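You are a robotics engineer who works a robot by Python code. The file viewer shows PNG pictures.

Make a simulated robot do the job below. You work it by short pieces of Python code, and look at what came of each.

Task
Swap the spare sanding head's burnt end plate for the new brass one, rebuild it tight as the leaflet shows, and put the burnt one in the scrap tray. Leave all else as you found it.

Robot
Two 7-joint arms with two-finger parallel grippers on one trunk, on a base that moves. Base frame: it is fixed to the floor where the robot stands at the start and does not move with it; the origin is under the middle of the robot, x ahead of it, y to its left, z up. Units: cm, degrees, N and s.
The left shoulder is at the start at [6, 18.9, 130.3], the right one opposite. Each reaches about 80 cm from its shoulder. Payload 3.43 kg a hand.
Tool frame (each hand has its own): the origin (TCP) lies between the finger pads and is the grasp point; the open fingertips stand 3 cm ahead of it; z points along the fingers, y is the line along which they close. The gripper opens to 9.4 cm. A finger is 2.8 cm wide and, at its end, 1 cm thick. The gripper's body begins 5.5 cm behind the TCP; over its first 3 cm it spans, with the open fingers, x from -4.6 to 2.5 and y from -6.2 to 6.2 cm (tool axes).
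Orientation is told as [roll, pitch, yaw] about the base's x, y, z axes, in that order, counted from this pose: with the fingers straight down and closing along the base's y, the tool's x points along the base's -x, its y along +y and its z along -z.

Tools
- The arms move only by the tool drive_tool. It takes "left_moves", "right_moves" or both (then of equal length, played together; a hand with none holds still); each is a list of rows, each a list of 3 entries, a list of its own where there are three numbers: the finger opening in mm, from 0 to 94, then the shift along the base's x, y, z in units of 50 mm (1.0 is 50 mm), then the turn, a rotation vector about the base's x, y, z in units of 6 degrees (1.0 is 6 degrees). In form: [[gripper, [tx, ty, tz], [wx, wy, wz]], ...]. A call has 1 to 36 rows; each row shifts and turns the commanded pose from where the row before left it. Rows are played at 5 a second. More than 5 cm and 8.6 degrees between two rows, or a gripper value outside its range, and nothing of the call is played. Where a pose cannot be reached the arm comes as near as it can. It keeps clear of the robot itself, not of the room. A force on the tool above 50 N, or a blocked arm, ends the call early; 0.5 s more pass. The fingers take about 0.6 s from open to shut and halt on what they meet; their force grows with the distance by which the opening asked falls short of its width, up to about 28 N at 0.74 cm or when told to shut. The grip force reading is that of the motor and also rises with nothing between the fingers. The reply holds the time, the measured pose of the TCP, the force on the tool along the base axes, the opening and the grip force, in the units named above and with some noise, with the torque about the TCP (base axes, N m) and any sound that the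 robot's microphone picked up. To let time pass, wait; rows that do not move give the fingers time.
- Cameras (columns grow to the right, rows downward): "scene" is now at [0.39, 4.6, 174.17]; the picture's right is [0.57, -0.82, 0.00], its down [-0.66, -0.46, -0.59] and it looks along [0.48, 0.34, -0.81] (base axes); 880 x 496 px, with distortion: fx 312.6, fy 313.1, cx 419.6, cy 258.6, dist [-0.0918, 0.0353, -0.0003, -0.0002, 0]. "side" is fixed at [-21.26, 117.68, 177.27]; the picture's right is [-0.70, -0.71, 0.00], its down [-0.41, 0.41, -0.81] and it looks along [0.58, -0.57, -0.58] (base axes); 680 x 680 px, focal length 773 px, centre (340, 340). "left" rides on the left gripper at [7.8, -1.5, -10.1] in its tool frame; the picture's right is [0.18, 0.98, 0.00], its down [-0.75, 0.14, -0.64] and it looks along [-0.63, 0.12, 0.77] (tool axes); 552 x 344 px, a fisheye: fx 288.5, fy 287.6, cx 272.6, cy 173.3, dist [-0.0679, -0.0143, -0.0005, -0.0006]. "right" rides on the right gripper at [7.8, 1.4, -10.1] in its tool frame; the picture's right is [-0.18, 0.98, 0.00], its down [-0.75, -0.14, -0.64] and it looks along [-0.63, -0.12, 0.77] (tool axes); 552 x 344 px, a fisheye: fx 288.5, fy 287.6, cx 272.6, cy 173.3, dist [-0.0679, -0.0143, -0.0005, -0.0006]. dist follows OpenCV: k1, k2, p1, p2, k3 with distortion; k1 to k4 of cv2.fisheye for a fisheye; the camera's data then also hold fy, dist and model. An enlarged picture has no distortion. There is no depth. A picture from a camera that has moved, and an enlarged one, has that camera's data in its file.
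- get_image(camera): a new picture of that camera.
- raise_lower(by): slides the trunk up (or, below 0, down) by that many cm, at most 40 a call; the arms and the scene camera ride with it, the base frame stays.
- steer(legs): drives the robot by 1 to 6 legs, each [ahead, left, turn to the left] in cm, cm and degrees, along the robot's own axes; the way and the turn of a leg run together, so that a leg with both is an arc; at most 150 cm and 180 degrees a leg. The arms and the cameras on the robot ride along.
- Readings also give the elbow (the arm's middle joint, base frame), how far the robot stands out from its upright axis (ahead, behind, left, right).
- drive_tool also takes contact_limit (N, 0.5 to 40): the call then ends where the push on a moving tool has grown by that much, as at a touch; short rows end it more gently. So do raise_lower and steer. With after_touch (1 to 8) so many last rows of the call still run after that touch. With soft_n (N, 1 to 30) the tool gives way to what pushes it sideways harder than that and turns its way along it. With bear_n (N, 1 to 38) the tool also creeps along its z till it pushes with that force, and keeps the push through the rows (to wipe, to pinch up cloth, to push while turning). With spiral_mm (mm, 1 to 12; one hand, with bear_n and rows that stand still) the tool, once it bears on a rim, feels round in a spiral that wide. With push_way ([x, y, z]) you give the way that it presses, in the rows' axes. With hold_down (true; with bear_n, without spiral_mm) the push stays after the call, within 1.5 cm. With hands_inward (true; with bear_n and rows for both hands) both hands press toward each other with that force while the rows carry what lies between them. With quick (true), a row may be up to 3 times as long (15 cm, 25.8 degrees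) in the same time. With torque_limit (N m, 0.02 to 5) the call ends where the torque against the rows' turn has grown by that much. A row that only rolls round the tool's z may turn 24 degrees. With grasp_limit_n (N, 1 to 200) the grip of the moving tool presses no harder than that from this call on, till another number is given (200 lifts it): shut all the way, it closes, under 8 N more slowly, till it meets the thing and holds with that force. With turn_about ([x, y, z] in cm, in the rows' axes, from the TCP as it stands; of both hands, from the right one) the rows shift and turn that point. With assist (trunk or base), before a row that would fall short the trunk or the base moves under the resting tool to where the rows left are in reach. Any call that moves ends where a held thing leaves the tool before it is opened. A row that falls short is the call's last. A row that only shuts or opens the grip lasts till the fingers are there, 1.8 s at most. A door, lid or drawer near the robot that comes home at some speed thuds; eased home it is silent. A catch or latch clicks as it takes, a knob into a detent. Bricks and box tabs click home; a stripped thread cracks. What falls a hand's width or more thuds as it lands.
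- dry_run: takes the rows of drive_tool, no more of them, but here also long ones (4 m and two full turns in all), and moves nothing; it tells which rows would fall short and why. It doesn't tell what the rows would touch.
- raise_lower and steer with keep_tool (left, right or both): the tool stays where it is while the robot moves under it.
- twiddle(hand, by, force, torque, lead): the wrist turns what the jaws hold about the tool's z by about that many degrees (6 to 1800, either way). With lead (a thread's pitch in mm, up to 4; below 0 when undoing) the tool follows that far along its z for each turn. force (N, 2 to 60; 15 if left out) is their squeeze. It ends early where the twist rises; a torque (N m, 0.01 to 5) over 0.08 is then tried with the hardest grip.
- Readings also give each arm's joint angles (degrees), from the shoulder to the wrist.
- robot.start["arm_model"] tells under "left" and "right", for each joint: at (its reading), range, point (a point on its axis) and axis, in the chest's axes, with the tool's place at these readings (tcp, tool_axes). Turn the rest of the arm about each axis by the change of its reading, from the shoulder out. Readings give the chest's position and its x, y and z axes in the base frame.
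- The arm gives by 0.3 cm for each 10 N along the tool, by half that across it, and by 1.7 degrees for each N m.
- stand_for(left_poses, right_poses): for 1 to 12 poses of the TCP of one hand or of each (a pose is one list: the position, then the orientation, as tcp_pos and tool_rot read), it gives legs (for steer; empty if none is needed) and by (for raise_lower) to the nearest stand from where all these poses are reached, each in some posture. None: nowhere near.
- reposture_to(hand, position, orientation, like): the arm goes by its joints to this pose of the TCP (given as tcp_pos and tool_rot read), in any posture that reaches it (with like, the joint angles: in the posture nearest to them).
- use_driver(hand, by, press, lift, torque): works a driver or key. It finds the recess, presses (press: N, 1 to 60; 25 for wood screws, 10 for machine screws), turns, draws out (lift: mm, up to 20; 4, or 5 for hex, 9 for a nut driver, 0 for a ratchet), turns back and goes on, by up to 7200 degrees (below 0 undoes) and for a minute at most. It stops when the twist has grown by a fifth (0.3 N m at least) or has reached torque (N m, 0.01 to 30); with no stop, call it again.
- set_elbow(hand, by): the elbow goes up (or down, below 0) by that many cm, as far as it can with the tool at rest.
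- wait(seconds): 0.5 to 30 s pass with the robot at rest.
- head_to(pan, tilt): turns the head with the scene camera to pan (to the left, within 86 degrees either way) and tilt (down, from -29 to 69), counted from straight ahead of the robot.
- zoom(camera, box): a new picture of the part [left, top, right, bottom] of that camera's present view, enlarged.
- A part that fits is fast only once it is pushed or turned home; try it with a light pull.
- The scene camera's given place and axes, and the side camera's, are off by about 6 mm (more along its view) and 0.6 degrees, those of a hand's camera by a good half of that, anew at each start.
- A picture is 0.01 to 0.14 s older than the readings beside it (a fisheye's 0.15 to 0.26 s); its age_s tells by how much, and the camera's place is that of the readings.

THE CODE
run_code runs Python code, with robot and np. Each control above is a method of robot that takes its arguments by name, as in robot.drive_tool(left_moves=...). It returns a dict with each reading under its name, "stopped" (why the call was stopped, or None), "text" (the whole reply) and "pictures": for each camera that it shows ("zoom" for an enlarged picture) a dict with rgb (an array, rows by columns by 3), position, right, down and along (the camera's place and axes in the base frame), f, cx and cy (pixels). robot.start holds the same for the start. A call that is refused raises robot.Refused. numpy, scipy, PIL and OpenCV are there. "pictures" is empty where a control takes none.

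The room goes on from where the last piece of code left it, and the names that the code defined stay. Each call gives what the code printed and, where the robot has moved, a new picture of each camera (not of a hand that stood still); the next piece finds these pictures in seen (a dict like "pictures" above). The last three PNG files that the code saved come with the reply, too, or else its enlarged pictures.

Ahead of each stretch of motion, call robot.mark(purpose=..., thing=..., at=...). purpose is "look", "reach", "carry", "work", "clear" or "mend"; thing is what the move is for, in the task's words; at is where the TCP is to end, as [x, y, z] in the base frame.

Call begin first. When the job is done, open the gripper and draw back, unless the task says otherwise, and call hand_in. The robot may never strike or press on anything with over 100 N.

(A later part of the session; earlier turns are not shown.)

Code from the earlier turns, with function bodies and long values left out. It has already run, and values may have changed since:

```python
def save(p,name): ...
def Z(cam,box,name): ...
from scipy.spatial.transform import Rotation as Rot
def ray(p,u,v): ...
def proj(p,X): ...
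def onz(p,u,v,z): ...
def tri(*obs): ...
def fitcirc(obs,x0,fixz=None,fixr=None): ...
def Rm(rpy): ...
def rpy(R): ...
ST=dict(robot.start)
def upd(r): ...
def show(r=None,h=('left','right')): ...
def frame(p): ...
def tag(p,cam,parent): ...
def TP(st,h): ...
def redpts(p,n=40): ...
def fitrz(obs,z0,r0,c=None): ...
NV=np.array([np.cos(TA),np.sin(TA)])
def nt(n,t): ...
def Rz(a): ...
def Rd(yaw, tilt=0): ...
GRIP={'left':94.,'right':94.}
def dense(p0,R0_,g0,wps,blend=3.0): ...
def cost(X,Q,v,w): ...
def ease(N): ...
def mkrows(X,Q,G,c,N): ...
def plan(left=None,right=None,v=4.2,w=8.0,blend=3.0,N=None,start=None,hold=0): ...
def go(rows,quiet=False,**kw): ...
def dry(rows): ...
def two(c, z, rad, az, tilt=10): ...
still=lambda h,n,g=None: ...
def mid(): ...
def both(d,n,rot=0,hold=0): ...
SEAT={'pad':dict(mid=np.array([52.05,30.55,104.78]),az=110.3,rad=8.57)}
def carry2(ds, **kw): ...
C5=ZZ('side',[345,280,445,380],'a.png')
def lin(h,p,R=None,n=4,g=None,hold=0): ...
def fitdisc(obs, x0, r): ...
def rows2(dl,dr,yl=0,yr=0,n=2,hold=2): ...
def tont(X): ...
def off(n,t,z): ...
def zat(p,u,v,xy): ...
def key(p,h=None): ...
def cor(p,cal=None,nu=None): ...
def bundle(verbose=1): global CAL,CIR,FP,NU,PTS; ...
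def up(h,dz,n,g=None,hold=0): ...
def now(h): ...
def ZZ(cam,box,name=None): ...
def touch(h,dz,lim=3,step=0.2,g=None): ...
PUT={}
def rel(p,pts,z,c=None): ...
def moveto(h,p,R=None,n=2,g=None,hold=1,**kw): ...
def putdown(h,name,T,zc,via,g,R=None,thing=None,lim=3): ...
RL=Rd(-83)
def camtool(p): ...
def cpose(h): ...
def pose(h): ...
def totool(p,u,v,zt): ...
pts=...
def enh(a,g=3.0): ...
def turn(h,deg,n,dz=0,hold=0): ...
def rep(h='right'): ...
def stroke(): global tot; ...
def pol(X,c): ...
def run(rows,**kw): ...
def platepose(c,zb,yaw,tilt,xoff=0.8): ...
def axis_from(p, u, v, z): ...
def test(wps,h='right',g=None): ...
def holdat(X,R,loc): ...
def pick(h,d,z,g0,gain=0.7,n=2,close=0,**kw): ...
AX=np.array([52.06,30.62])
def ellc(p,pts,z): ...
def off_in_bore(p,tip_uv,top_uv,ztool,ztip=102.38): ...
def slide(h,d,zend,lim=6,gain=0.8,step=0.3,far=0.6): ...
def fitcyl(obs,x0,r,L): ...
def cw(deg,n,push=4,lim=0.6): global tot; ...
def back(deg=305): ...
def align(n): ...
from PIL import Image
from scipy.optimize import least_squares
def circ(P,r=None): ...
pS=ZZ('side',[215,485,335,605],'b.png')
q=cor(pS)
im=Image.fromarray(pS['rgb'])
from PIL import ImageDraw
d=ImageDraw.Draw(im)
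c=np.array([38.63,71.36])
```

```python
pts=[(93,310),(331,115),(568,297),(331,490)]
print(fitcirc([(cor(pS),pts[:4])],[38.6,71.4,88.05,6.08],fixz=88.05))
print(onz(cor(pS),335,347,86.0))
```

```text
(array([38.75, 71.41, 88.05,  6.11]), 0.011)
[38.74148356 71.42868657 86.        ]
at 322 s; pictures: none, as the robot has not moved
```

```python
SC=np.array([38.68,71.39])
robot.mark(purpose='reach',thing='shroud',at=[SC[0],SC[1],89.3])
rows=plan(left=[(np.r_[pose('left')[0][:2],107.5],RL,56),(np.array([46,49,105]),RL,76),(np.r_[SC,96],RL,78),(np.r_[SC,90.2],RL,78)],blend=3.0,hold=1)
print(len(rows['left_moves']))
r=run(rows)
pa=pose('left')[0]; print(pa)
d=SC-pa[:2]
r=go({'left_moves':[[84,[d[0]*.7/5,d[1]*.7/5,(89.3-pa[2])/5],[0,0,0]]]+still('left',1,88)+still('left',2,94)})
print(pose('left')[0])
pA=ZZ('left',[150,0,400,250],'a.png')
pS=ZZ('side',[215,485,335,605],'b.png')
```

```text
16
stopped: None t 325.8
left [38.73, 71.81, 90.03] [0.1, 0.3, -82.5] F [-0.4, -0.3, 0.2] M [0.0, 0.0, 0.02] w 7.73 0.1
left joints allow a turn about the tool's z of: [30.0, -300.0]
[38.76695927 71.72911369 90.0468842 ]
stopped: None t 326.7
left [38.65, 71.46, 89.3] [0.0, 0.3, -82.5] F [-0.5, 2.3, 2.1] M [-0.02, -0.09, 0.02] w 9.21 0.0
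left joints allow a turn about the tool's z of: [30.0, -300.0]
[38.63732895 71.37024557 89.3600545 ]
at 327 s; pictures: scene, left, side, a.png, b.png
```

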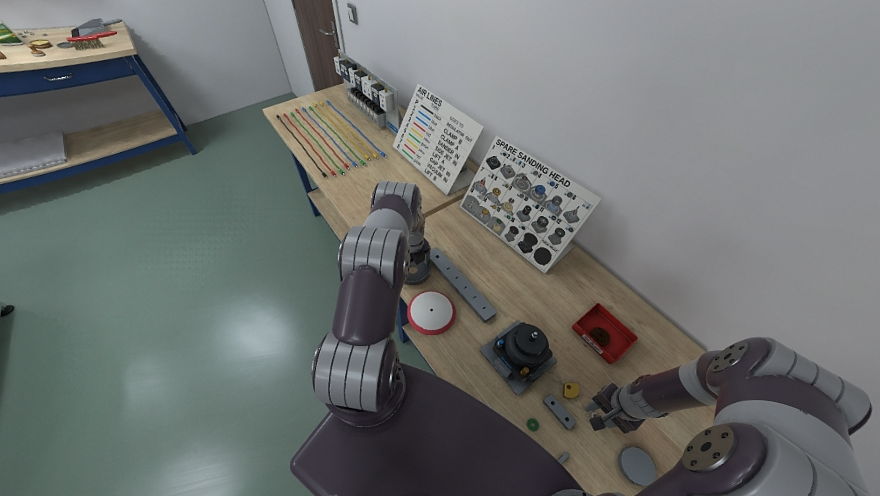

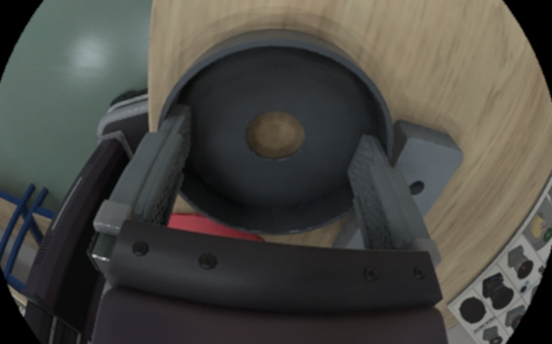

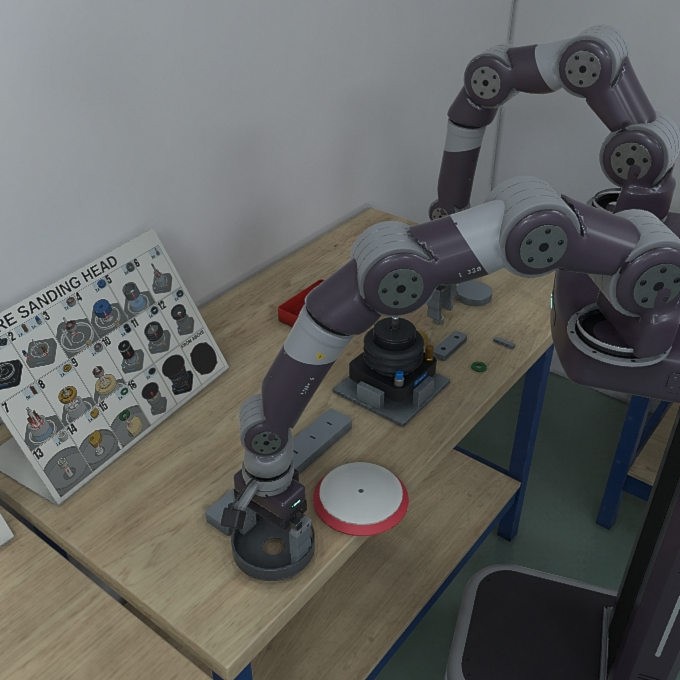

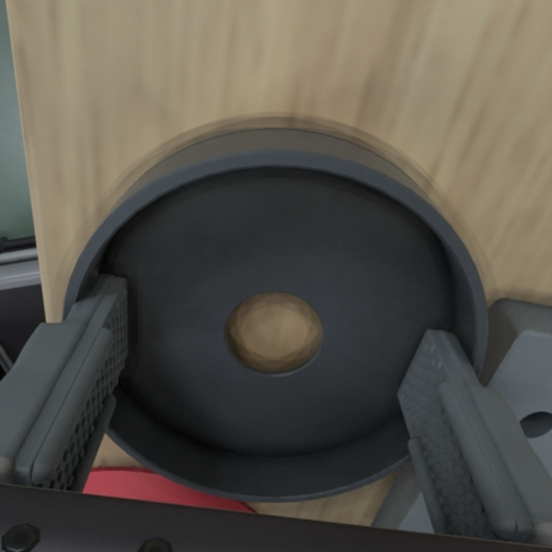

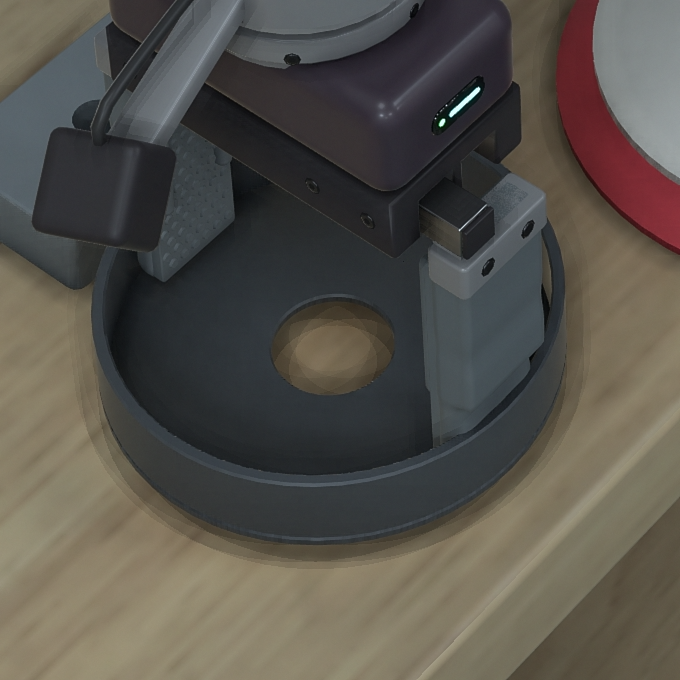

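```python
robot.mark(purpose='carry',thing='shroud',at=[AX[0],AX[1],102.1])
pa=pose('left')[0]
rows=plan(left=[(pa+[0,0,6],RL,94),(np.array([47.5,44.5,108.5]),RL,94),(np.r_[AX,109.2],RL,94),(np.r_[AX,103.9],RL,94)],v=3.0,blend=2.5,hold=2)
print(len(rows['left_moves']))
r=run(rows)
print(pose('left')[0])
pA=ZZ('left',[150,0,400,250],'a.png')
pS=ZZ('side',[335,265,459,389],'b.png')
```

```text
22
stopped: None t 331.9
left [52.21, 30.32, 103.87] [0.0, -0.1, -83.0] F [-0.1, 0.0, -1.8] M [-0.02, -0.03, 0.01] w 9.2 0.1
left joints allow a turn about the tool's z of: [90.0, -250.0]
[ 52.2307412   30.35303116 103.86759323]
at 332 s; pictures: scene, left, side, a.png, b.png
```

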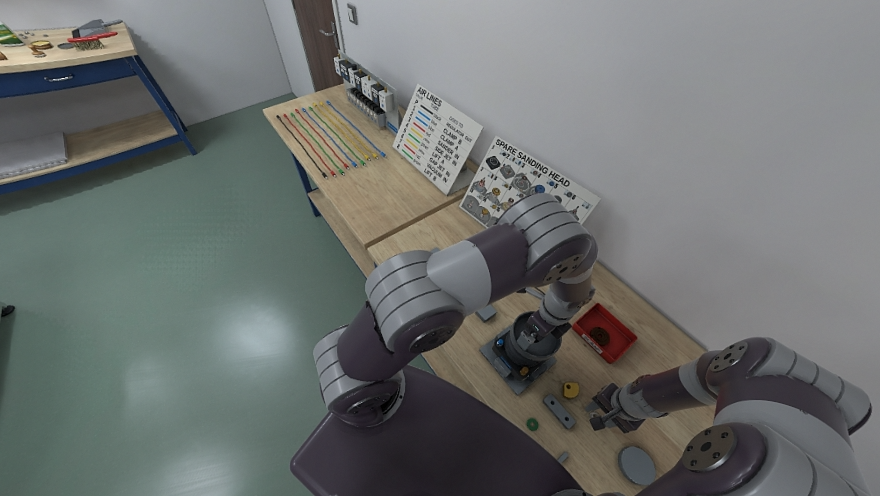

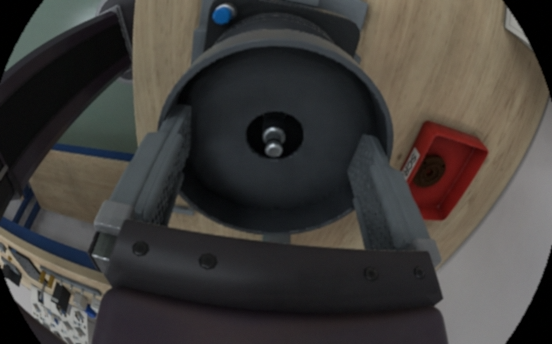

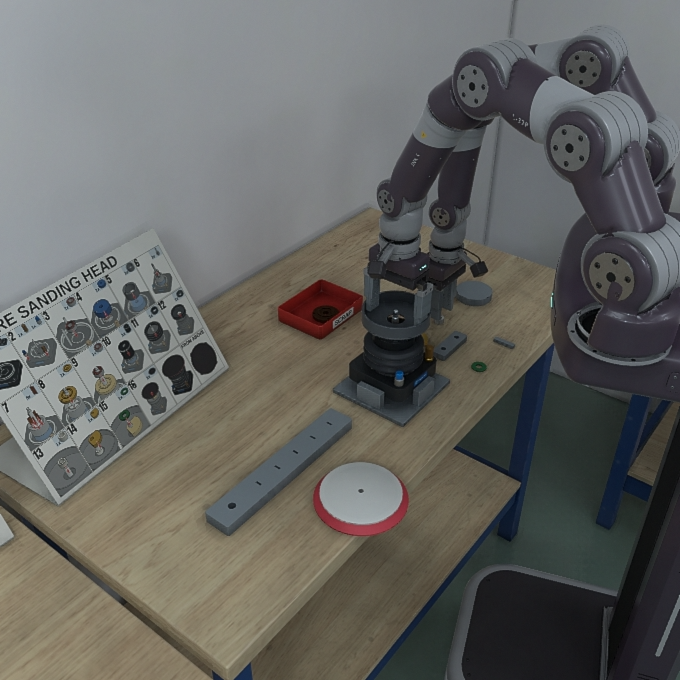

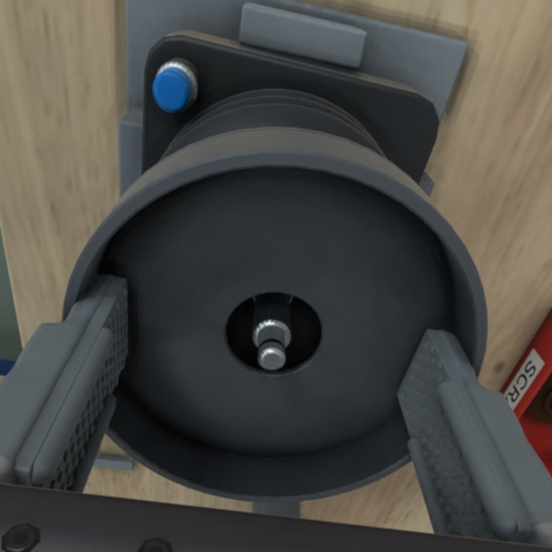

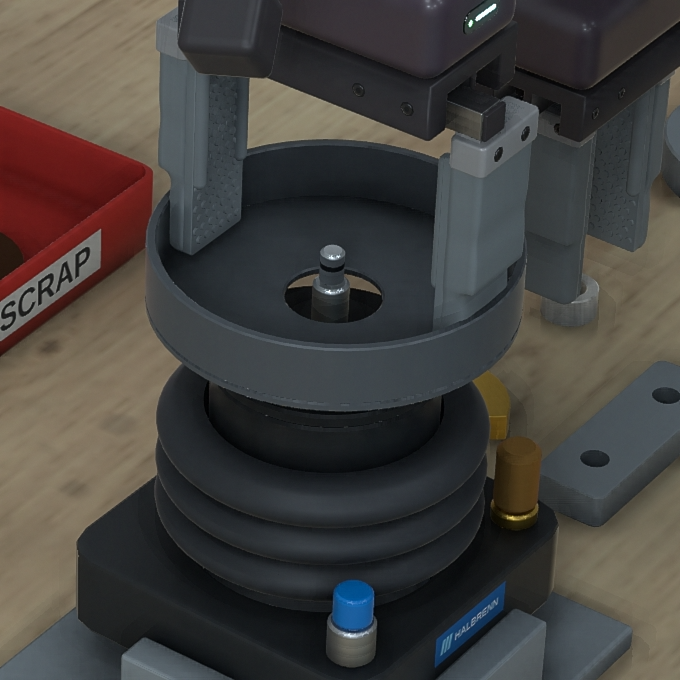

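```python
tc,Rc=camtool(pA); dz=tc[2]-pose('left')[0][2]
hz=tc[2]-3.3
print('hole',fitcirc([(cor(pA),[(226,332),(322,331),(274,292),(274,375)])],[52,30.5,hz,1.5],fixz=hz))
print('rim',fitcirc([(cor(pA),[(63,320),(487,330),(277,150),(275,500)])],[52,30.5,hz+2.05,6.08],fixr=6.08))
print('pin',onz(cor(pA),272,357,102.38+dz),'shoulder',onz(cor(pA),272,334,101.2+dz),'tcp',tc)
hz=pose('left')[0][2]-3.3
print('side hole',fitcirc([(cor(pS),[(284,297),(383,297),(333,322)])],[52,30.5,hz,1.5],fixz=hz))
print('side rim',fitcirc([(cor(pS),[(146,255),(527,245),(335,139),(335,350)])],[52,30.5,hz+2.05,6.08],fixz=hz+2.05))
print('side pin',onz(cor(pS),333,252,102.38))
sp=SEAT['shroud']['pic']; save(sp,'c.png'); print(sp['cam'],camtool(sp)[0])
```

```text
hole (array([ 52.24,  30.39, 100.57,   1.6 ]), 0.017)
rim (array([ 52.24,  30.4 , 102.57,   6.08]), 0.001)
pin [ 52.04258332  30.81767436 102.37759323] shoulder [ 52.0302228   30.85174889 101.19759323] tcp [ 52.2514824   30.38606232 103.86518646]
side hole (array([ 52.13,  30.47, 100.57,   1.6 ]), 0.0)
side rim (array([ 52.15,  30.47, 102.62,   6.13]), 0.012)
side pin [ 51.99061811  30.73820525 102.38      ]
left [ 52.04253349  30.32967534 101.98265318]
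at 332 s; pictures: c.png
```

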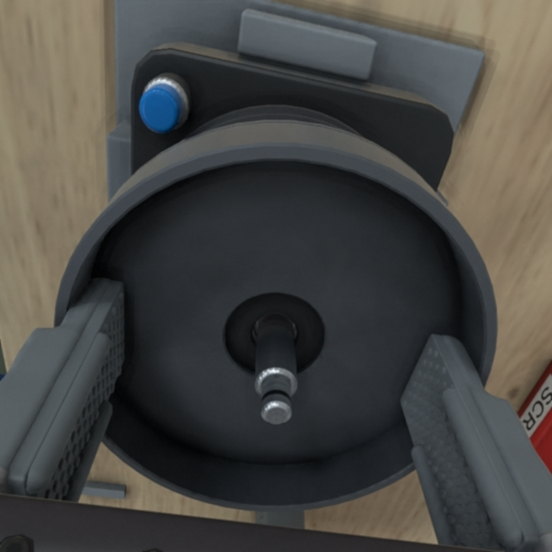

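```python
r=slide('left',np.array([-0.14,0.28]),101.8,lim=6,step=0.2)
print(r.get('heard'))
pA=ZZ('left',[150,0,400,250],'a.png')
pS=ZZ('side',[335,265,459,389],'b.png')
```

```text
stopped: stopped in row 11 (left hand): the force on the tool changed by as much as was asked; the commanded pose now lies on the row's line, as far along as the tool got t 334.6
left [52.18, 30.77, 102.19] [0.0, -0.1, -83.0] F [-0.7, -0.8, -0.3] M [0.06, 0.0, 0.04] w 9.2 0.1
left joints allow a turn about the tool's z of: [90.0, -250.0]
heard: snap
stopped in row 11 (left hand): the force on the tool changed by as much as was asked; the commanded pose now lies on the row's line, as far along as the tool got
[ 52.08  30.72 102.15]
snap
at 335 s; pictures: scene, left, side, a.png, b.png
```

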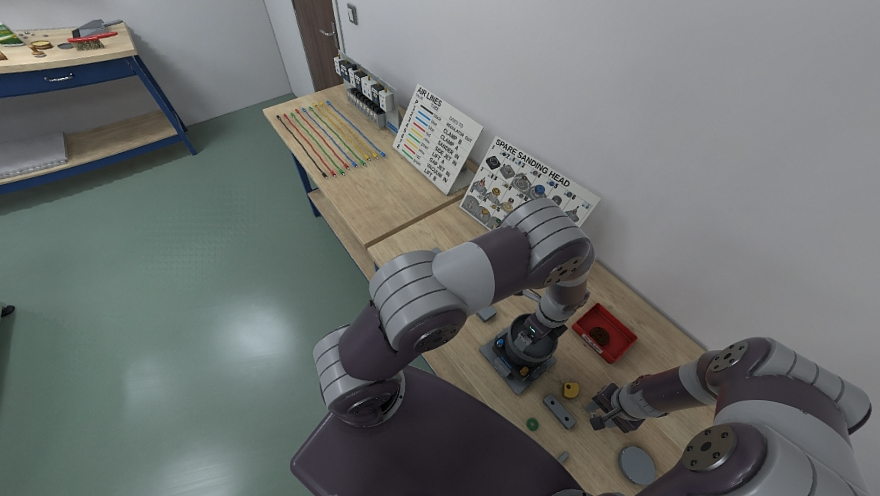

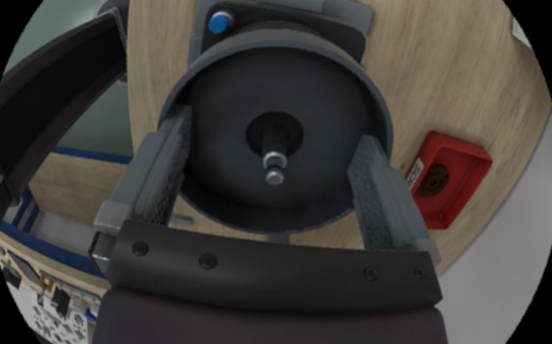

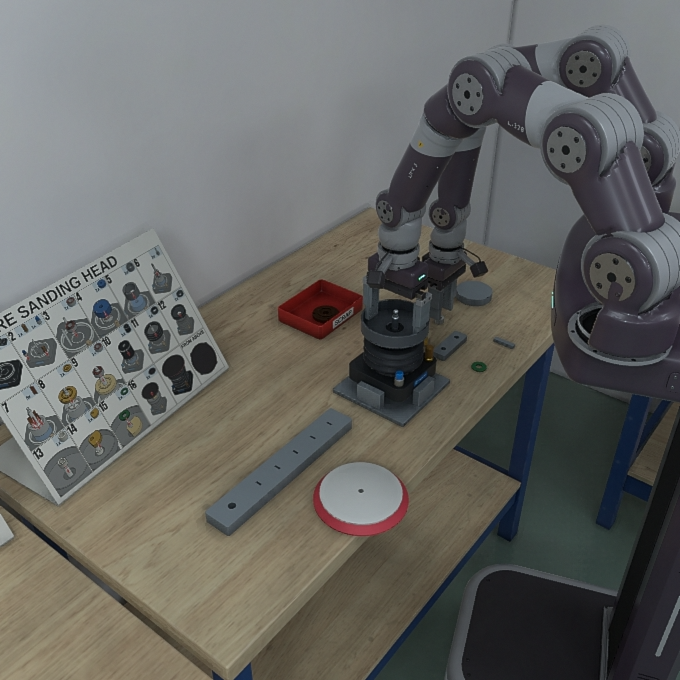

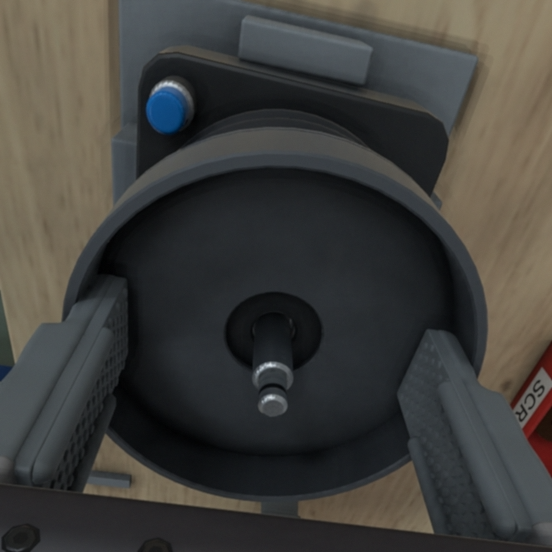

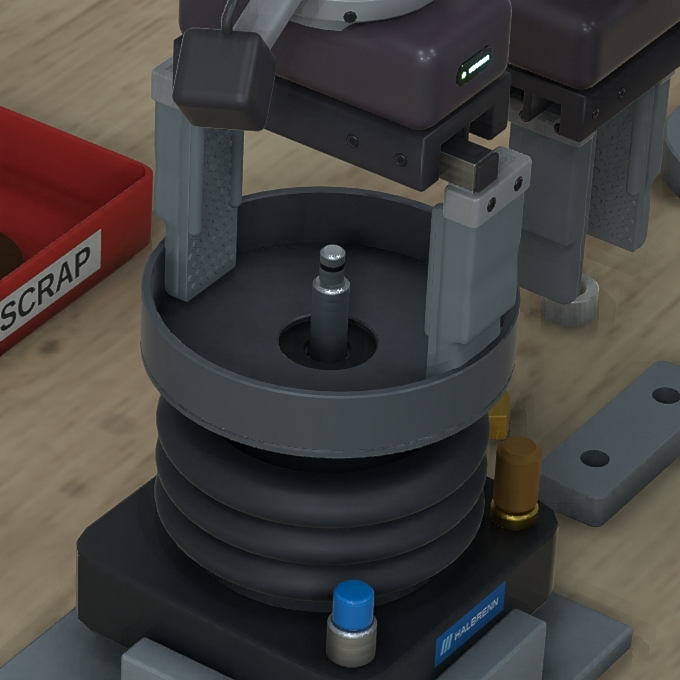

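```python
robot.mark(purpose='work',thing='shroud',at=[AX[0],AX[1],102.0])
r=go({'left_moves':up('left',-0.4,5)},contact_limit=8); print(pose('left')[0].round(2))
r=go({'left_moves':up('left',0.24,2)}); print(pose('left')[0].round(2))
```

```text
stopped: None t 335.8
left [52.18, 30.78, 102.19] [0.0, -0.1, -83.0] F [-0.1, -2.3, 7.9] M [0.05, 0.07, -0.02] w 9.2 0.0
left joints allow a turn about the tool's z of: [90.0, -250.0]
[ 52.08  30.73 102.15]
stopped: None t 336.4
left [52.18, 30.78, 102.19] [0.0, -0.1, -83.0] F [-1.7, -1.5, 1.5] M [0.01, -0.05, 0.0] w 9.2 0.0
left joints allow a turn about the tool's z of: [90.0, -250.0]
[ 52.08  30.73 102.15]
at 336 s; pictures: scene, side
```

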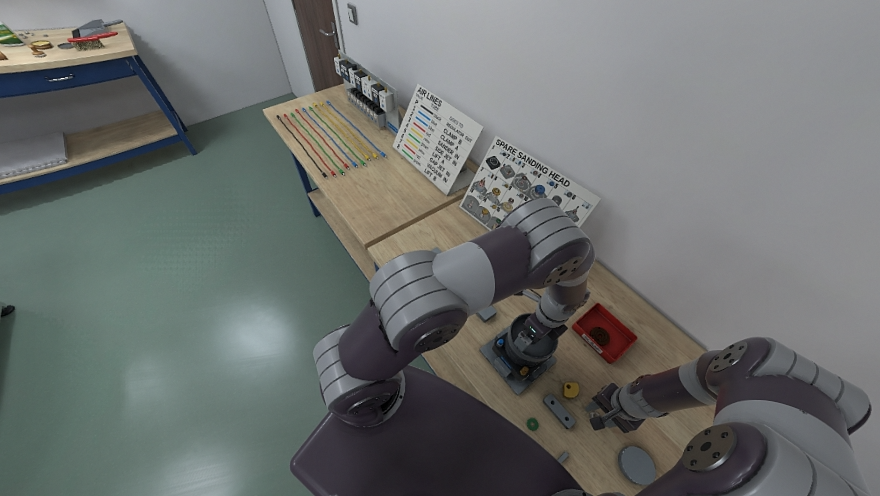

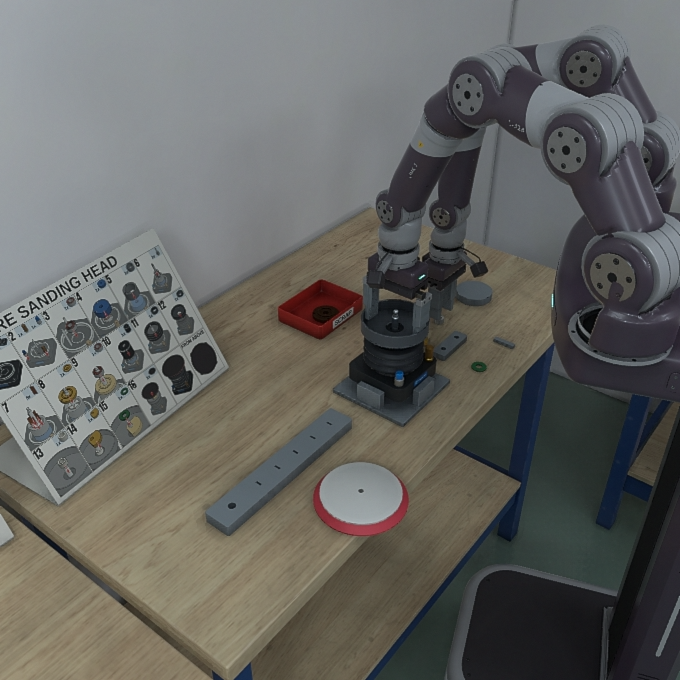

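```python
r=go({'left_moves':up('left',0.28,4)+still('left',2)},contact_limit=7); print(pose('left')[0].round(2), r.get('left_mean force'))
pS=ZZ('side',[345,280,445,380],'b.png')
Image.fromarray(np.hstack([pS['rgb'],C5['rgb']])).save('b.png')
```

```text
stopped: None t 337.8
left [52.18, 30.78, 102.19] [0.0, -0.1, -83.0] F [-1.7, -1.0, -3.9] M [0.01, 0.0, 0.01] w 9.2 0.1
left joints allow a turn about the tool's z of: [90.0, -250.0]
[ 52.08  30.73 102.15] [-1.38, -0.8, -3.17]
at 338 s; pictures: scene, side, b.png
```

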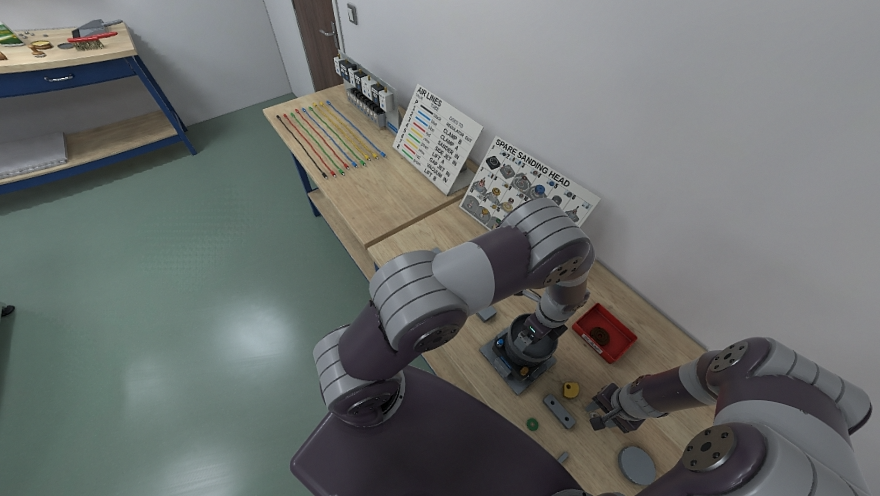

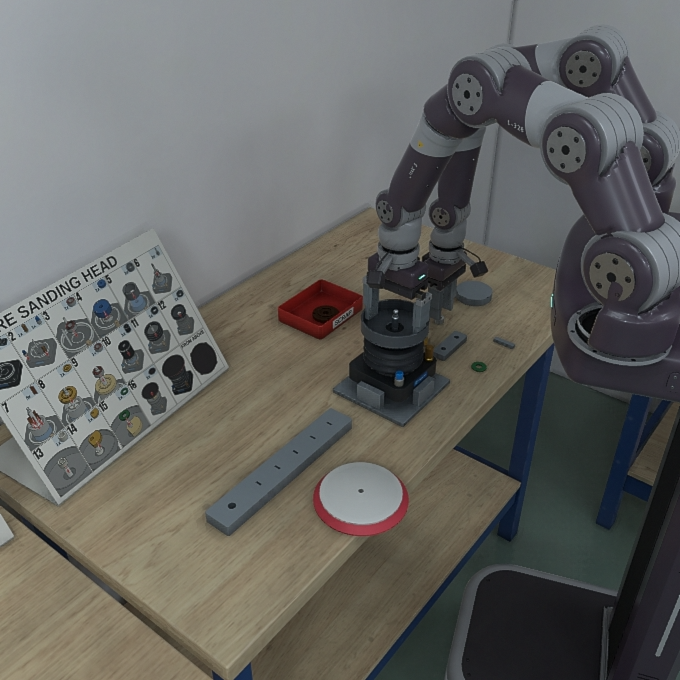

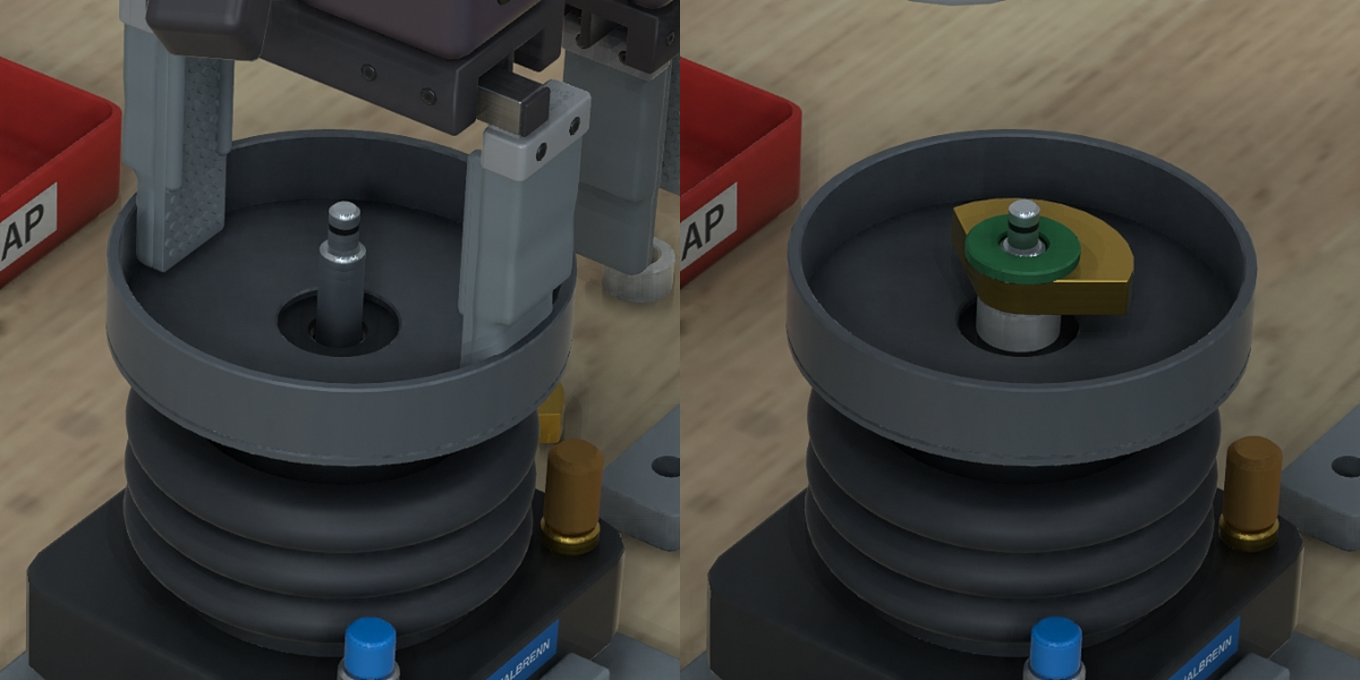

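```python
AM=robot.start['arm_model']
def FK(h,q,links=False):
    m=AM[h]; Rt=np.eye(3); tt=np.zeros(3); pts=[]
    for i in range(7):
        a=np.array(m['axis'][i]); a=a/np.linalg.norm(a); p_=np.array(m['point'][i])
        pts.append(Rt@p_+tt)
        Ri=Rot.from_rotvec(a*np.radians(q[i]-m['at'][i])).as_matrix()
        tt=Rt@(p_-Ri@p_)+tt; Rt=Rt@Ri
    C=np.array(ST['chest axes']).T; c=np.array(ST['chest position'])
    P=C@(Rt@np.array(m['tcp'])+tt)+c; R_=C@Rt@np.array(m['tool_axes']).T
    U,_,Vt=np.linalg.svd(R_); R_=U@Vt
    return (P,R_,[C@x+c for x in pts]) if links else (P,R_)
def IK(h,p,R,q0,wq=0.003):
    rg=np.array(AM[h]['range'])
    def res(q):
        P,R_=FK(h,q); return np.r_[P-p,np.degrees(Rot.from_matrix(R_@R.T).as_rotvec())*0.3,(q-q0)*wq]
    s=least_squares(res,np.clip(q0,rg[:,0]+.1,rg[:,1]-.1),bounds=(rg[:,0],rg[:,1])); return s.x,np.linalg.norm(s.fun[:6])
ql=np.array(ST['left_joint angles']); print(FK('left',ql)[0],rpy(FK('left',ql)[1]))
def Rh(az,yup=1,pitch=0):
    z=np.array([np.cos(np.radians(az))*np.cos(np.radians(pitch)),np.sin(np.radians(az))*np.cos(np.radians(pitch)),-np.sin(np.radians(pitch))])
    x=np.cross([0,0,yup],z); x/=np.linalg.norm(x); y=np.cross(z,x); return np.c_[x,y,z]
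PC=np.array([36.9,55.0])
rng=np.random.default_rng(0)
def sols(h,p,R,n=14):
    rg=np.array(AM[h]['range']); out=[]
    for k in range(n):
        q0=rng.uniform(rg[:,0],rg[:,1])*0.7 if k else ql.copy()
        q,e=IK(h,p,R,q0,0.001)
        if e<0.1 and not any(np.abs(q[[0,4,5,6]]-o[[0,4,5,6]]).max()<45 for o in out): out.append(q)
    return out
for az in (7,27,-13):
    e=np.array([np.cos(np.radians(az)),np.sin(np.radians(az))])
    for yu in (1,-1):
        print('pick',az,yu,[q.round(0).tolist() for q in sols('left',np.r_[PC-7.2*e,85.8],Rh(az,yu))])
for az in (0,-20,-40,-60,-80):
    e=np.array([np.cos(np.radians(az)),np.sin(np.radians(az))])
    for yu in (1,-1):
        print('place',az,yu,[q.round(0).tolist() for q in sols('left',np.r_[AX-7.2*e,103],Rh(az,yu))])
```

```text
[ 52.02190107  30.59453703 102.18981957] [-2.78942343e-02 -1.51941974e-02 -8.30092470e+01]
pick 7 1 [[68.0, 101.0, 41.0, 56.0, -89.0, -91.0, -107.0]]
pick 7 -1 [[68.0, 95.0, 57.0, 39.0, -89.0, -90.0, 79.0]]
pick 27 1 [[56.0, 100.0, 59.0, 49.0, -59.0, -105.0, -113.0], [-124.0, 129.0, 42.0, 65.0, 111.0, -63.0, -40.0]]
pick 27 -1 [[56.0, 112.0, 28.0, 76.0, -62.0, -109.0, 59.0]]
pick -13 1 [[65.0, 106.0, 25.0, 52.0, -106.0, -90.0, -92.0]]
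pick -13 -1 [[65.0, 105.0, 27.0, 50.0, -106.0, -90.0, 89.0]]
place 0 1 [[-40.0, 41.0, 88.0, 73.0, 14.0, -112.0, -85.0]]
place 0 -1 [[-40.0, 37.0, 95.0, 67.0, 14.0, -109.0, 95.0]]
place -20 1 [[-4.0, 44.0, 81.0, 75.0, -45.0, -104.0, -104.0]]
place -20 -1 [[-4.0, 36.0, 95.0, 63.0, -44.0, -100.0, 81.0]]
place -40 1 [[10.0, 55.0, 56.0, 80.0, -77.0, -93.0, -101.0]]
place -40 -1 [[10.0, 66.0, 36.0, 95.0, -78.0, -94.0, 73.0]]
place -60 1 [[11.0, 66.0, 37.0, 74.0, -98.0, -91.0, -87.0]]
place -60 -1 [[11.0, 90.0, -12.0, 105.0, -98.0, -90.0, 87.0]]
place -80 1 [[7.0, 79.0, 21.0, 59.0, -112.0, -98.0, -71.0]]
place -80 -1 [[7.0, 83.0, 10.0, 67.0, -113.0, -98.0, 107.0]]
at 338 s; pictures: none, as the robot has not moved
```

```python
pS=ZZ('side',[300,440,420,560],'b.png')
NV3=np.r_[NV[:2],0]; RP=Rh(7.1,1)
pre=np.r_[PC-13.0*NV[:2],85.8]
qa,e=IK('left',np.r_[pose('left')[0][:2],109],RL,ql); print(qa.round(0),e)
qb,e=IK('left',pre,RP,np.array([68,101,41,56,-89,-91,-107.])); print(qb.round(0),e)
def body(P,R_):
    pts=[[0,0,3],[0,2.5,3],[0,-2.5,3],[2.5,6.2,-5.5],[-4.6,6.2,-5.5],[2.5,-6.2,-5.5],[-4.6,-6.2,-5.5],[9.5,-1.5,-9],[0,0,-20]]
    return np.array([P+R_@np.array(x) for x in pts])
for s in np.linspace(0,1,13):
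    q=qa+(qb-qa)*s; P,R_,L=FK('left',q,True); B=body(P,R_); nn=B[:,:2]@NV[:2]
    over=B[nn>34]
    print(round(s,2),P.round(1),'n',round(P[:2]@NV[:2],1),'z',R_[:,2].round(2),'lowest over bench',over[:,2].min().round(1) if len(over) else None,'wrist',L[5].round(0))
```

```text
[-31.  28.  29.  88.   0.  35. -79.] 0.0002582682626929761
[  86.  101.   40.   55. -106.  -86. -105.] 0.001029553641275113
0.0 [ 52.1  30.7 109. ] n 55.5 z [ 0. -0. -1.] lowest over bench 106.0 wrist [ 52.  31. 129.]
0.08 [ 54.4  39.3 105.1] n 58.9 z [ 0.1   0.07 -0.99] lowest over bench 101.9 wrist [ 52.  38. 125.]
0.17 [ 54.9  47.4 101.4] n 60.3 z [ 0.18  0.13 -0.97] lowest over bench 98.0 wrist [ 51.  45. 121.]
0.25 [53.7 54.6 97.7] n 60.0 z [ 0.26  0.16 -0.95] lowest over bench 94.1 wrist [ 48.  51. 117.]
0.33 [51.  60.4 94.1] n 58.1 z [ 0.34  0.17 -0.92] lowest over bench 90.4 wrist [ 44.  57. 113.]
0.42 [47.4 64.5 90.6] n 55.0 z [ 0.42  0.16 -0.89] lowest over bench 86.9 wrist [ 39.  61. 109.]
0.5 [43.1 66.8 87.5] n 51.0 z [ 0.51  0.13 -0.85] lowest over bench 83.7 wrist [ 33.  64. 105.]
0.58 [38.7 67.3 85. ] n 46.7 z [ 0.61  0.09 -0.79] lowest over bench 81.1 wrist [ 26.  65. 101.]
0.67 [34.5 66.2 83.2] n 42.5 z [ 0.71  0.06 -0.7 ] lowest over bench 79.3 wrist [20. 65. 98.]
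0.75 [30.9 63.9 82.3] n 38.6 z [ 0.82  0.03 -0.58] lowest over bench 78.5 wrist [14. 63. 94.]
0.83 [28.  60.7 82.5] n 35.2 z [ 0.91  0.04 -0.42] lowest over bench 79.0 wrist [ 9. 60. 91.]
0.92 [25.7 57.1 83.7] n 32.6 z [ 0.97  0.07 -0.22] lowest over bench 80.6 wrist [ 6. 56. 88.]
1.0 [24.  53.4 85.8] n 30.4 z [ 0.99  0.12 -0.  ] lowest over bench None wrist [ 4. 51. 86.]
at 338 s; pictures: b.png
```

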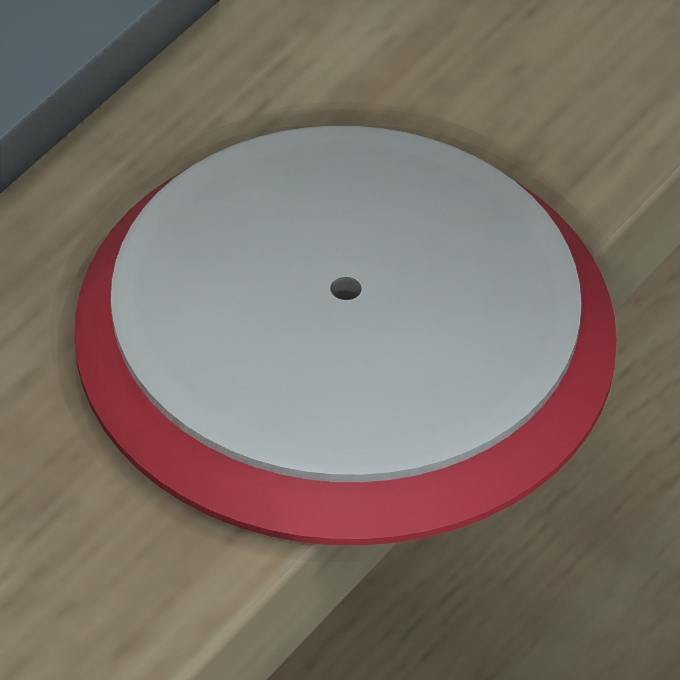

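```python
q=cor(pS)
print('hole',onz(q,346,288,86.6),'backing',fitcirc([(q,[(111,293),(581,305),(346,125),(346,475)])],[37,55,86.6,6.5],fixz=86.6))
print('outer',fitcirc([(q,[(75,335),(616,345),(346,540)])],[37,55,85.3,7.5],fixz=85.3))
for uv in [(305,555),(175,680),(680,165),(605,245)]: print('edge',tont(onz(q,*uv,85.0)[:2]))
print('pad nt',tont(PC))
def tiltR(tdeg,az,base=RL):
    ax=np.array([np.sin(np.radians(az)),-np.cos(np.radians(az)),0]); return Rot.from_rotvec(ax*np.radians(tdeg)).as_matrix()@base
print(np.abs(tiltR(90,7.1,Rd(-82.9))-RP).max())
pa=pose('left')[0]
WPL=[(np.r_[pa[:2],108.5],RL,80),(np.array([50,46,107]),tiltR(42,17),50),(np.array([28,54,98]),tiltR(80,12),40),(pre,RP,40)]
X,Q,G=dense(pa,RL,84,WPL,blend=5)
qq=ql.copy()
for i in range(0,len(X),40):
    qq,e=IK('left',X[i],Q[i].as_matrix(),qq,0.02); B=body(X[i],Q[i].as_matrix()); nn=B[:,:2]@NV[:2]; over=B[nn>34]
    print(X[i].round(1),qq.round(0),round(e,2),over[:,2].min().round(1) if len(over) else None)
rowsL=plan(left=WPL,blend=5,w=7,hold=2); print(len(rowsL['left_moves']))
print(robot.dry_run(**rowsL)['text'][:900])
```

```text
hole [36.94988184 54.81078151 86.6       ] backing (array([36.84, 54.93, 86.6 ,  6.55]), 0.012)
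outer (array([36.77, 55.  , 85.3 ,  7.57]), 0.0)
edge [39.44521274 56.95085166]
edge [39.62085549 62.27365898]
edge [39.53053738 38.68715617]
edge [39.46817972 42.69337658]
pad nt [43.41512973 50.01736209]
1.1102230246251564e-16
[ 52.1  30.7 102.2] [-31.  37.  32.  84.   0.  27. -79.] 0.0 99.2
[ 52.1  30.7 103.4] [-31.  35.  32.  85.   0.  28. -79.] 0.0 100.4
[ 52.1  30.7 104.7] [-31.  33.  31.  86.   0.  30. -79.] 0.0 101.7
[ 52.1  30.7 106. ] [-31.  32.  31.  86.   0.  31. -79.] 0.0 103.0
[ 52.1  30.9 107. ] [-31.  30.  30.  87.   0.  32. -79.] 0.0 104.0
[ 52.   31.4 107.7] [-30.  29.  30.  88.   0.  33. -80.] 0.0 104.7
[ 51.7  33.8 108.2] [-28.  23.  34.  94.  -7.  21. -76.] 0.06 104.9
[ 51.2  36.8 107.9] [-24.  15.  45.  94. -19.  10. -67.] 0.21 104.3
[ 50.8  39.9 107.6] [-20.  -1.  71.  82. -32.   6. -59.] 0.4 103.8
[ 50.3  42.8 107.3] [-14. -18.  95.  69. -38.   2. -58.] 0.57 103.4
[ 49.1  45.2 106.7] [ -9. -17.  95.  77.  -7. -17. -94.] 0.43 102.8
[ 45.6  47.6 105.2] [ -1. -13.  95.  86. -14. -38. -95.] 0.07 101.4
[ 41.2  49.2 103.4] [ 13.  -2.  95.  89. -25. -59. -98.] 0.09 99.7
[ 36.8  50.8 101.6] [  32.   12.   95.   85.  -42.  -74. -106.] 0.11 97.9
[32.4 52.4 99.8] [  54.   27.   95.   75.  -64.  -79. -111.] 0.12 96.5
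[28.7 53.5 97.3] [  71.   44.   91.   61.  -83.  -81. -111.] 0.1 94.3
[27.4 53.8 95.4] [  76.   53.   87.   55.  -90.  -82. -109.] 0.04 92.5
[26.4 53.8 93.1] [  79.   63.   83.   48.  -95.  -83. -107.] 0.04 90.3
[25.6 53.6 90.7] [  82.   73.   77.   42.  -99.  -84. -104.] 0.04 88.0
[24.8 53.5 88.2] [  84.   83.   71.   36. -103.  -86. -101.] 0.04 85.6
[24.  53.4 85.8] [  86.   94.   63.   31. -106.  -88.  -97.] 0.05 None
20
left hand would fall short: row 8, 9, 10, 11, 12, 13, 14, 15, 16, 17, 18 (row 8: joint 2, 3, 5 at its end (1 is at the shoulder); short by 1.2 cm and 4.0 degrees; another posture of the arm reaches the last pose; with assist the robot looks for a place from which the rows are in reach)
at 338 s; pictures: scene, side
```

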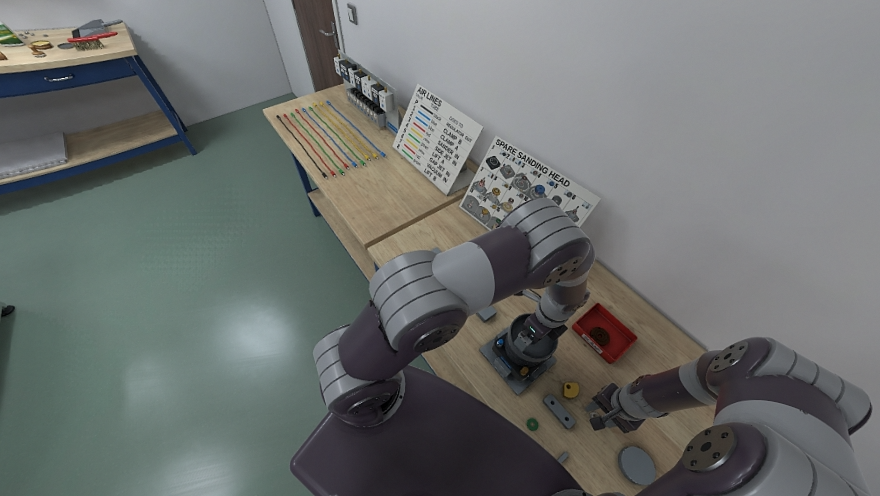

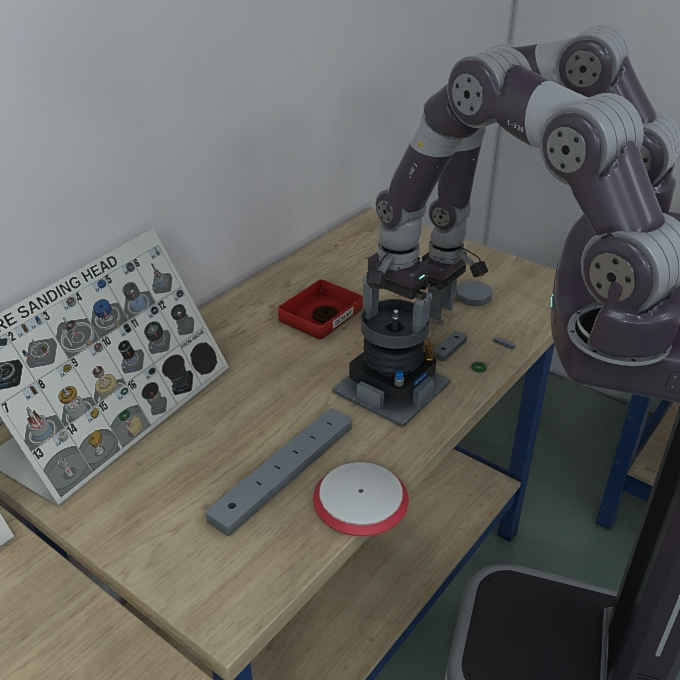

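```python
from scipy.interpolate import PchipInterpolator as PI
SH=FK('left',ql,True)[2][0][:2]; print(SH)
def pathL(tmid=48,pm=(49,47,105.5),p2=(33,54.5,99),t2=76,a2=15):
    s=[0,.1,.16,.5,.8,1.0]
    P=np.array([pa,np.r_[pa[:2],106.6],np.r_[pa[:2]+[0,1.0],108.3],pm,p2,pre]); fp=PI(s,P)
    ft=PI([0,.12,.5,.8,1],[0,0,tmid,t2,90])
    am=np.degrees(np.arctan2(*(np.array(pm[:2])-SH)[::-1])); fa=PI([.5,.62,.8,1],[am,am+3,a2,7.1])
    wps=[]
    for u in np.linspace(0,1,41)[1:]:
        P_=fp(u); az=np.degrees(np.arctan2(*(P_[:2]-SH)[::-1])) if u<=.5 else float(fa(u))
        wps.append((P_,tiltR(float(ft(u)),az,Rd(-82.9)),float(np.interp(u,[0,.15,.6,1],[84,82,40,40]))))
    return wps
WPL=pathL()
qq=ql.copy()
for P_,R_,g_ in WPL[1::2]:
    qq,e=IK('left',P_,R_,qq,0.01); B=body(P_,R_); nn=B[:,:2]@NV[:2]; over=B[nn>34]
    print(P_.round(1),qq.round(0),round(e,2),over[:,2].min().round(1) if len(over) else None)
rowsL=plan(left=WPL,blend=0,w=7,hold=2); print(len(rowsL['left_moves']))
print(robot.dry_run(**rowsL)['text'][:900])
```

```text
[11.214994 33.653691]
[ 52.1  30.7 104.6] [-31.  33.  31.  86.   0.  29. -79.] 0.0 101.6
[ 52.1  30.7 106.6] [-31.  31.  31.  87.   0.  32. -79.] 0.0 103.6
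[ 52.1  31.5 108.2] [-30.  28.  30.  88.   0.  33. -80.] 0.0 105.2
[ 52.   32.9 108.2] [-28.  26.  32.  91.   0.  27. -82.] 0.0 105.1
[ 51.8  34.9 108. ] [-25.  22.  35.  95.   0.  18. -85.] 0.01 104.6
[ 51.5  37.3 107.7] [-22.  19.  39.  99.   0.   6. -88.] 0.02 104.1
[ 51.   40.  107.2] [-18.  16.  44. 102.  -1.  -8. -91.] 0.01 103.4
[ 50.4  42.7 106.7] [-14.  15.  49. 104.  -0. -22. -96.] 0.01 102.8
[ 49.8  45.1 106.1] [-11.  15.  54. 105.  -0. -35. -99.] 0.01 102.2
[ 49.   47.  105.5] [  -8.   16.   59.  104.   -0.  -46. -102.] 0.01 101.7
[ 47.6  48.7 104.8] [  -4.   18.   63.  102.   -2.  -57. -104.] 0.01 101.1
[ 45.2  50.4 104. ] [   2.   20.   68.  101.   -6.  -67. -106.] 0.01 100.4
[ 42.2  51.9 103.1] [  12.   23.   74.   98.  -15.  -77. -109.] 0.01 99.2
[ 39.   53.3 101.9] [  25.   28.   78.   93.  -30.  -84. -113.] 0.02 97.5
[ 35.8  54.2 100.6] [  40.   35.   79.   87.  -47.  -86. -116.] 0.02 95.7
[33.  54.5 99. ] [  53.   43.   79.   80.  -62.  -86. -117.] 0.02 95.9
[30.6 54.5 96.8] [  64.   53.   76.   71.  -75.  -85. -116.] 0.01 93.8
[28.3 54.4 93.6] [  72.   66.   72.   62.  -86.  -84. -113.] 0.01 90.8
[26.1 54.  89.9] [  80.   80.   64.   52.  -97.  -85. -108.] 0.02 87.2
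[24.  53.4 85.8] [  86.   96.   54.   42. -106.  -87. -101.] 0.02 None
21
every row is in reach
at 338 s; pictures: scene, side
```

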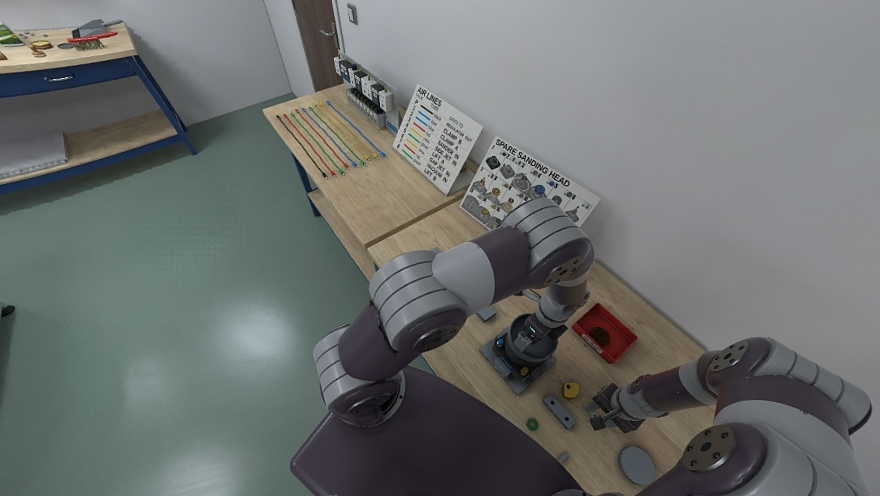

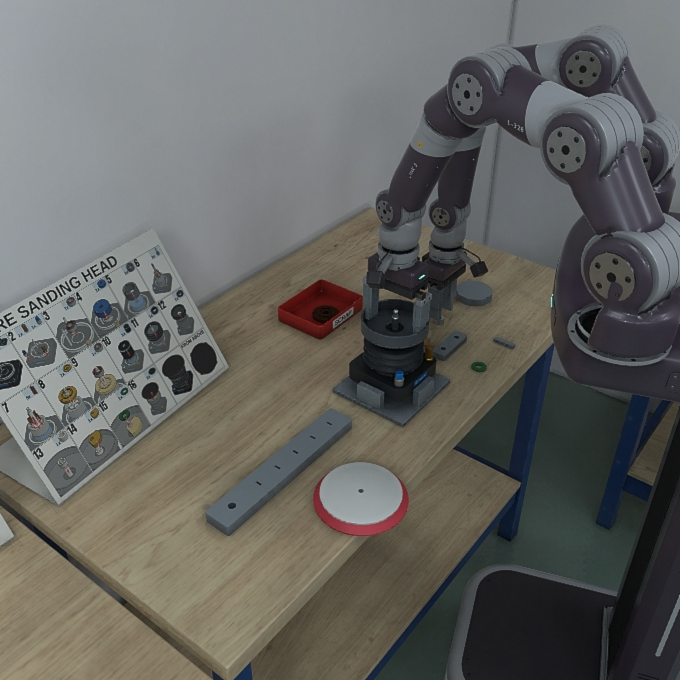

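```python
PC=np.array([36.87,54.9]); pre=np.r_[PC-13.8*NV[:2],85.8]
WPL=pathL(p2=(32,54.5,99))
GRIP['left']=84
rowsL=plan(left=WPL,blend=0,w=6,v=3.8,hold=2)
rowsL['left_moves']=still('left',2,84)+rowsL['left_moves']
robot.mark(purpose='clear',thing='shroud',at=pre.round(2).tolist())
r=run(rowsL)
print(ST['left_joint angles'],pose('left')[0],pre)
pS=ZZ('side',[345,280,445,380],'b.png')
pA=ZZ('right',[220,80,320,180],'a.png')
```

```text
stopped: None t 344.4
left [23.28, 53.43, 86.01] [90.0, -0.1, -83.0] F [-0.8, 0.8, -0.3] M [0.02, -0.01, -0.01] w 4.02 0.0
left joints allow a turn about the tool's z of: [80.0, -280.0]
[88.4, 92.9, 60.9, 35.6, -108.3, -87.0, -98.9] [23.28485991 53.33489625 85.98289922] [23.17581926 53.19429962 85.8       ]
at 344 s; pictures: scene, left, side, b.png, a.png
```

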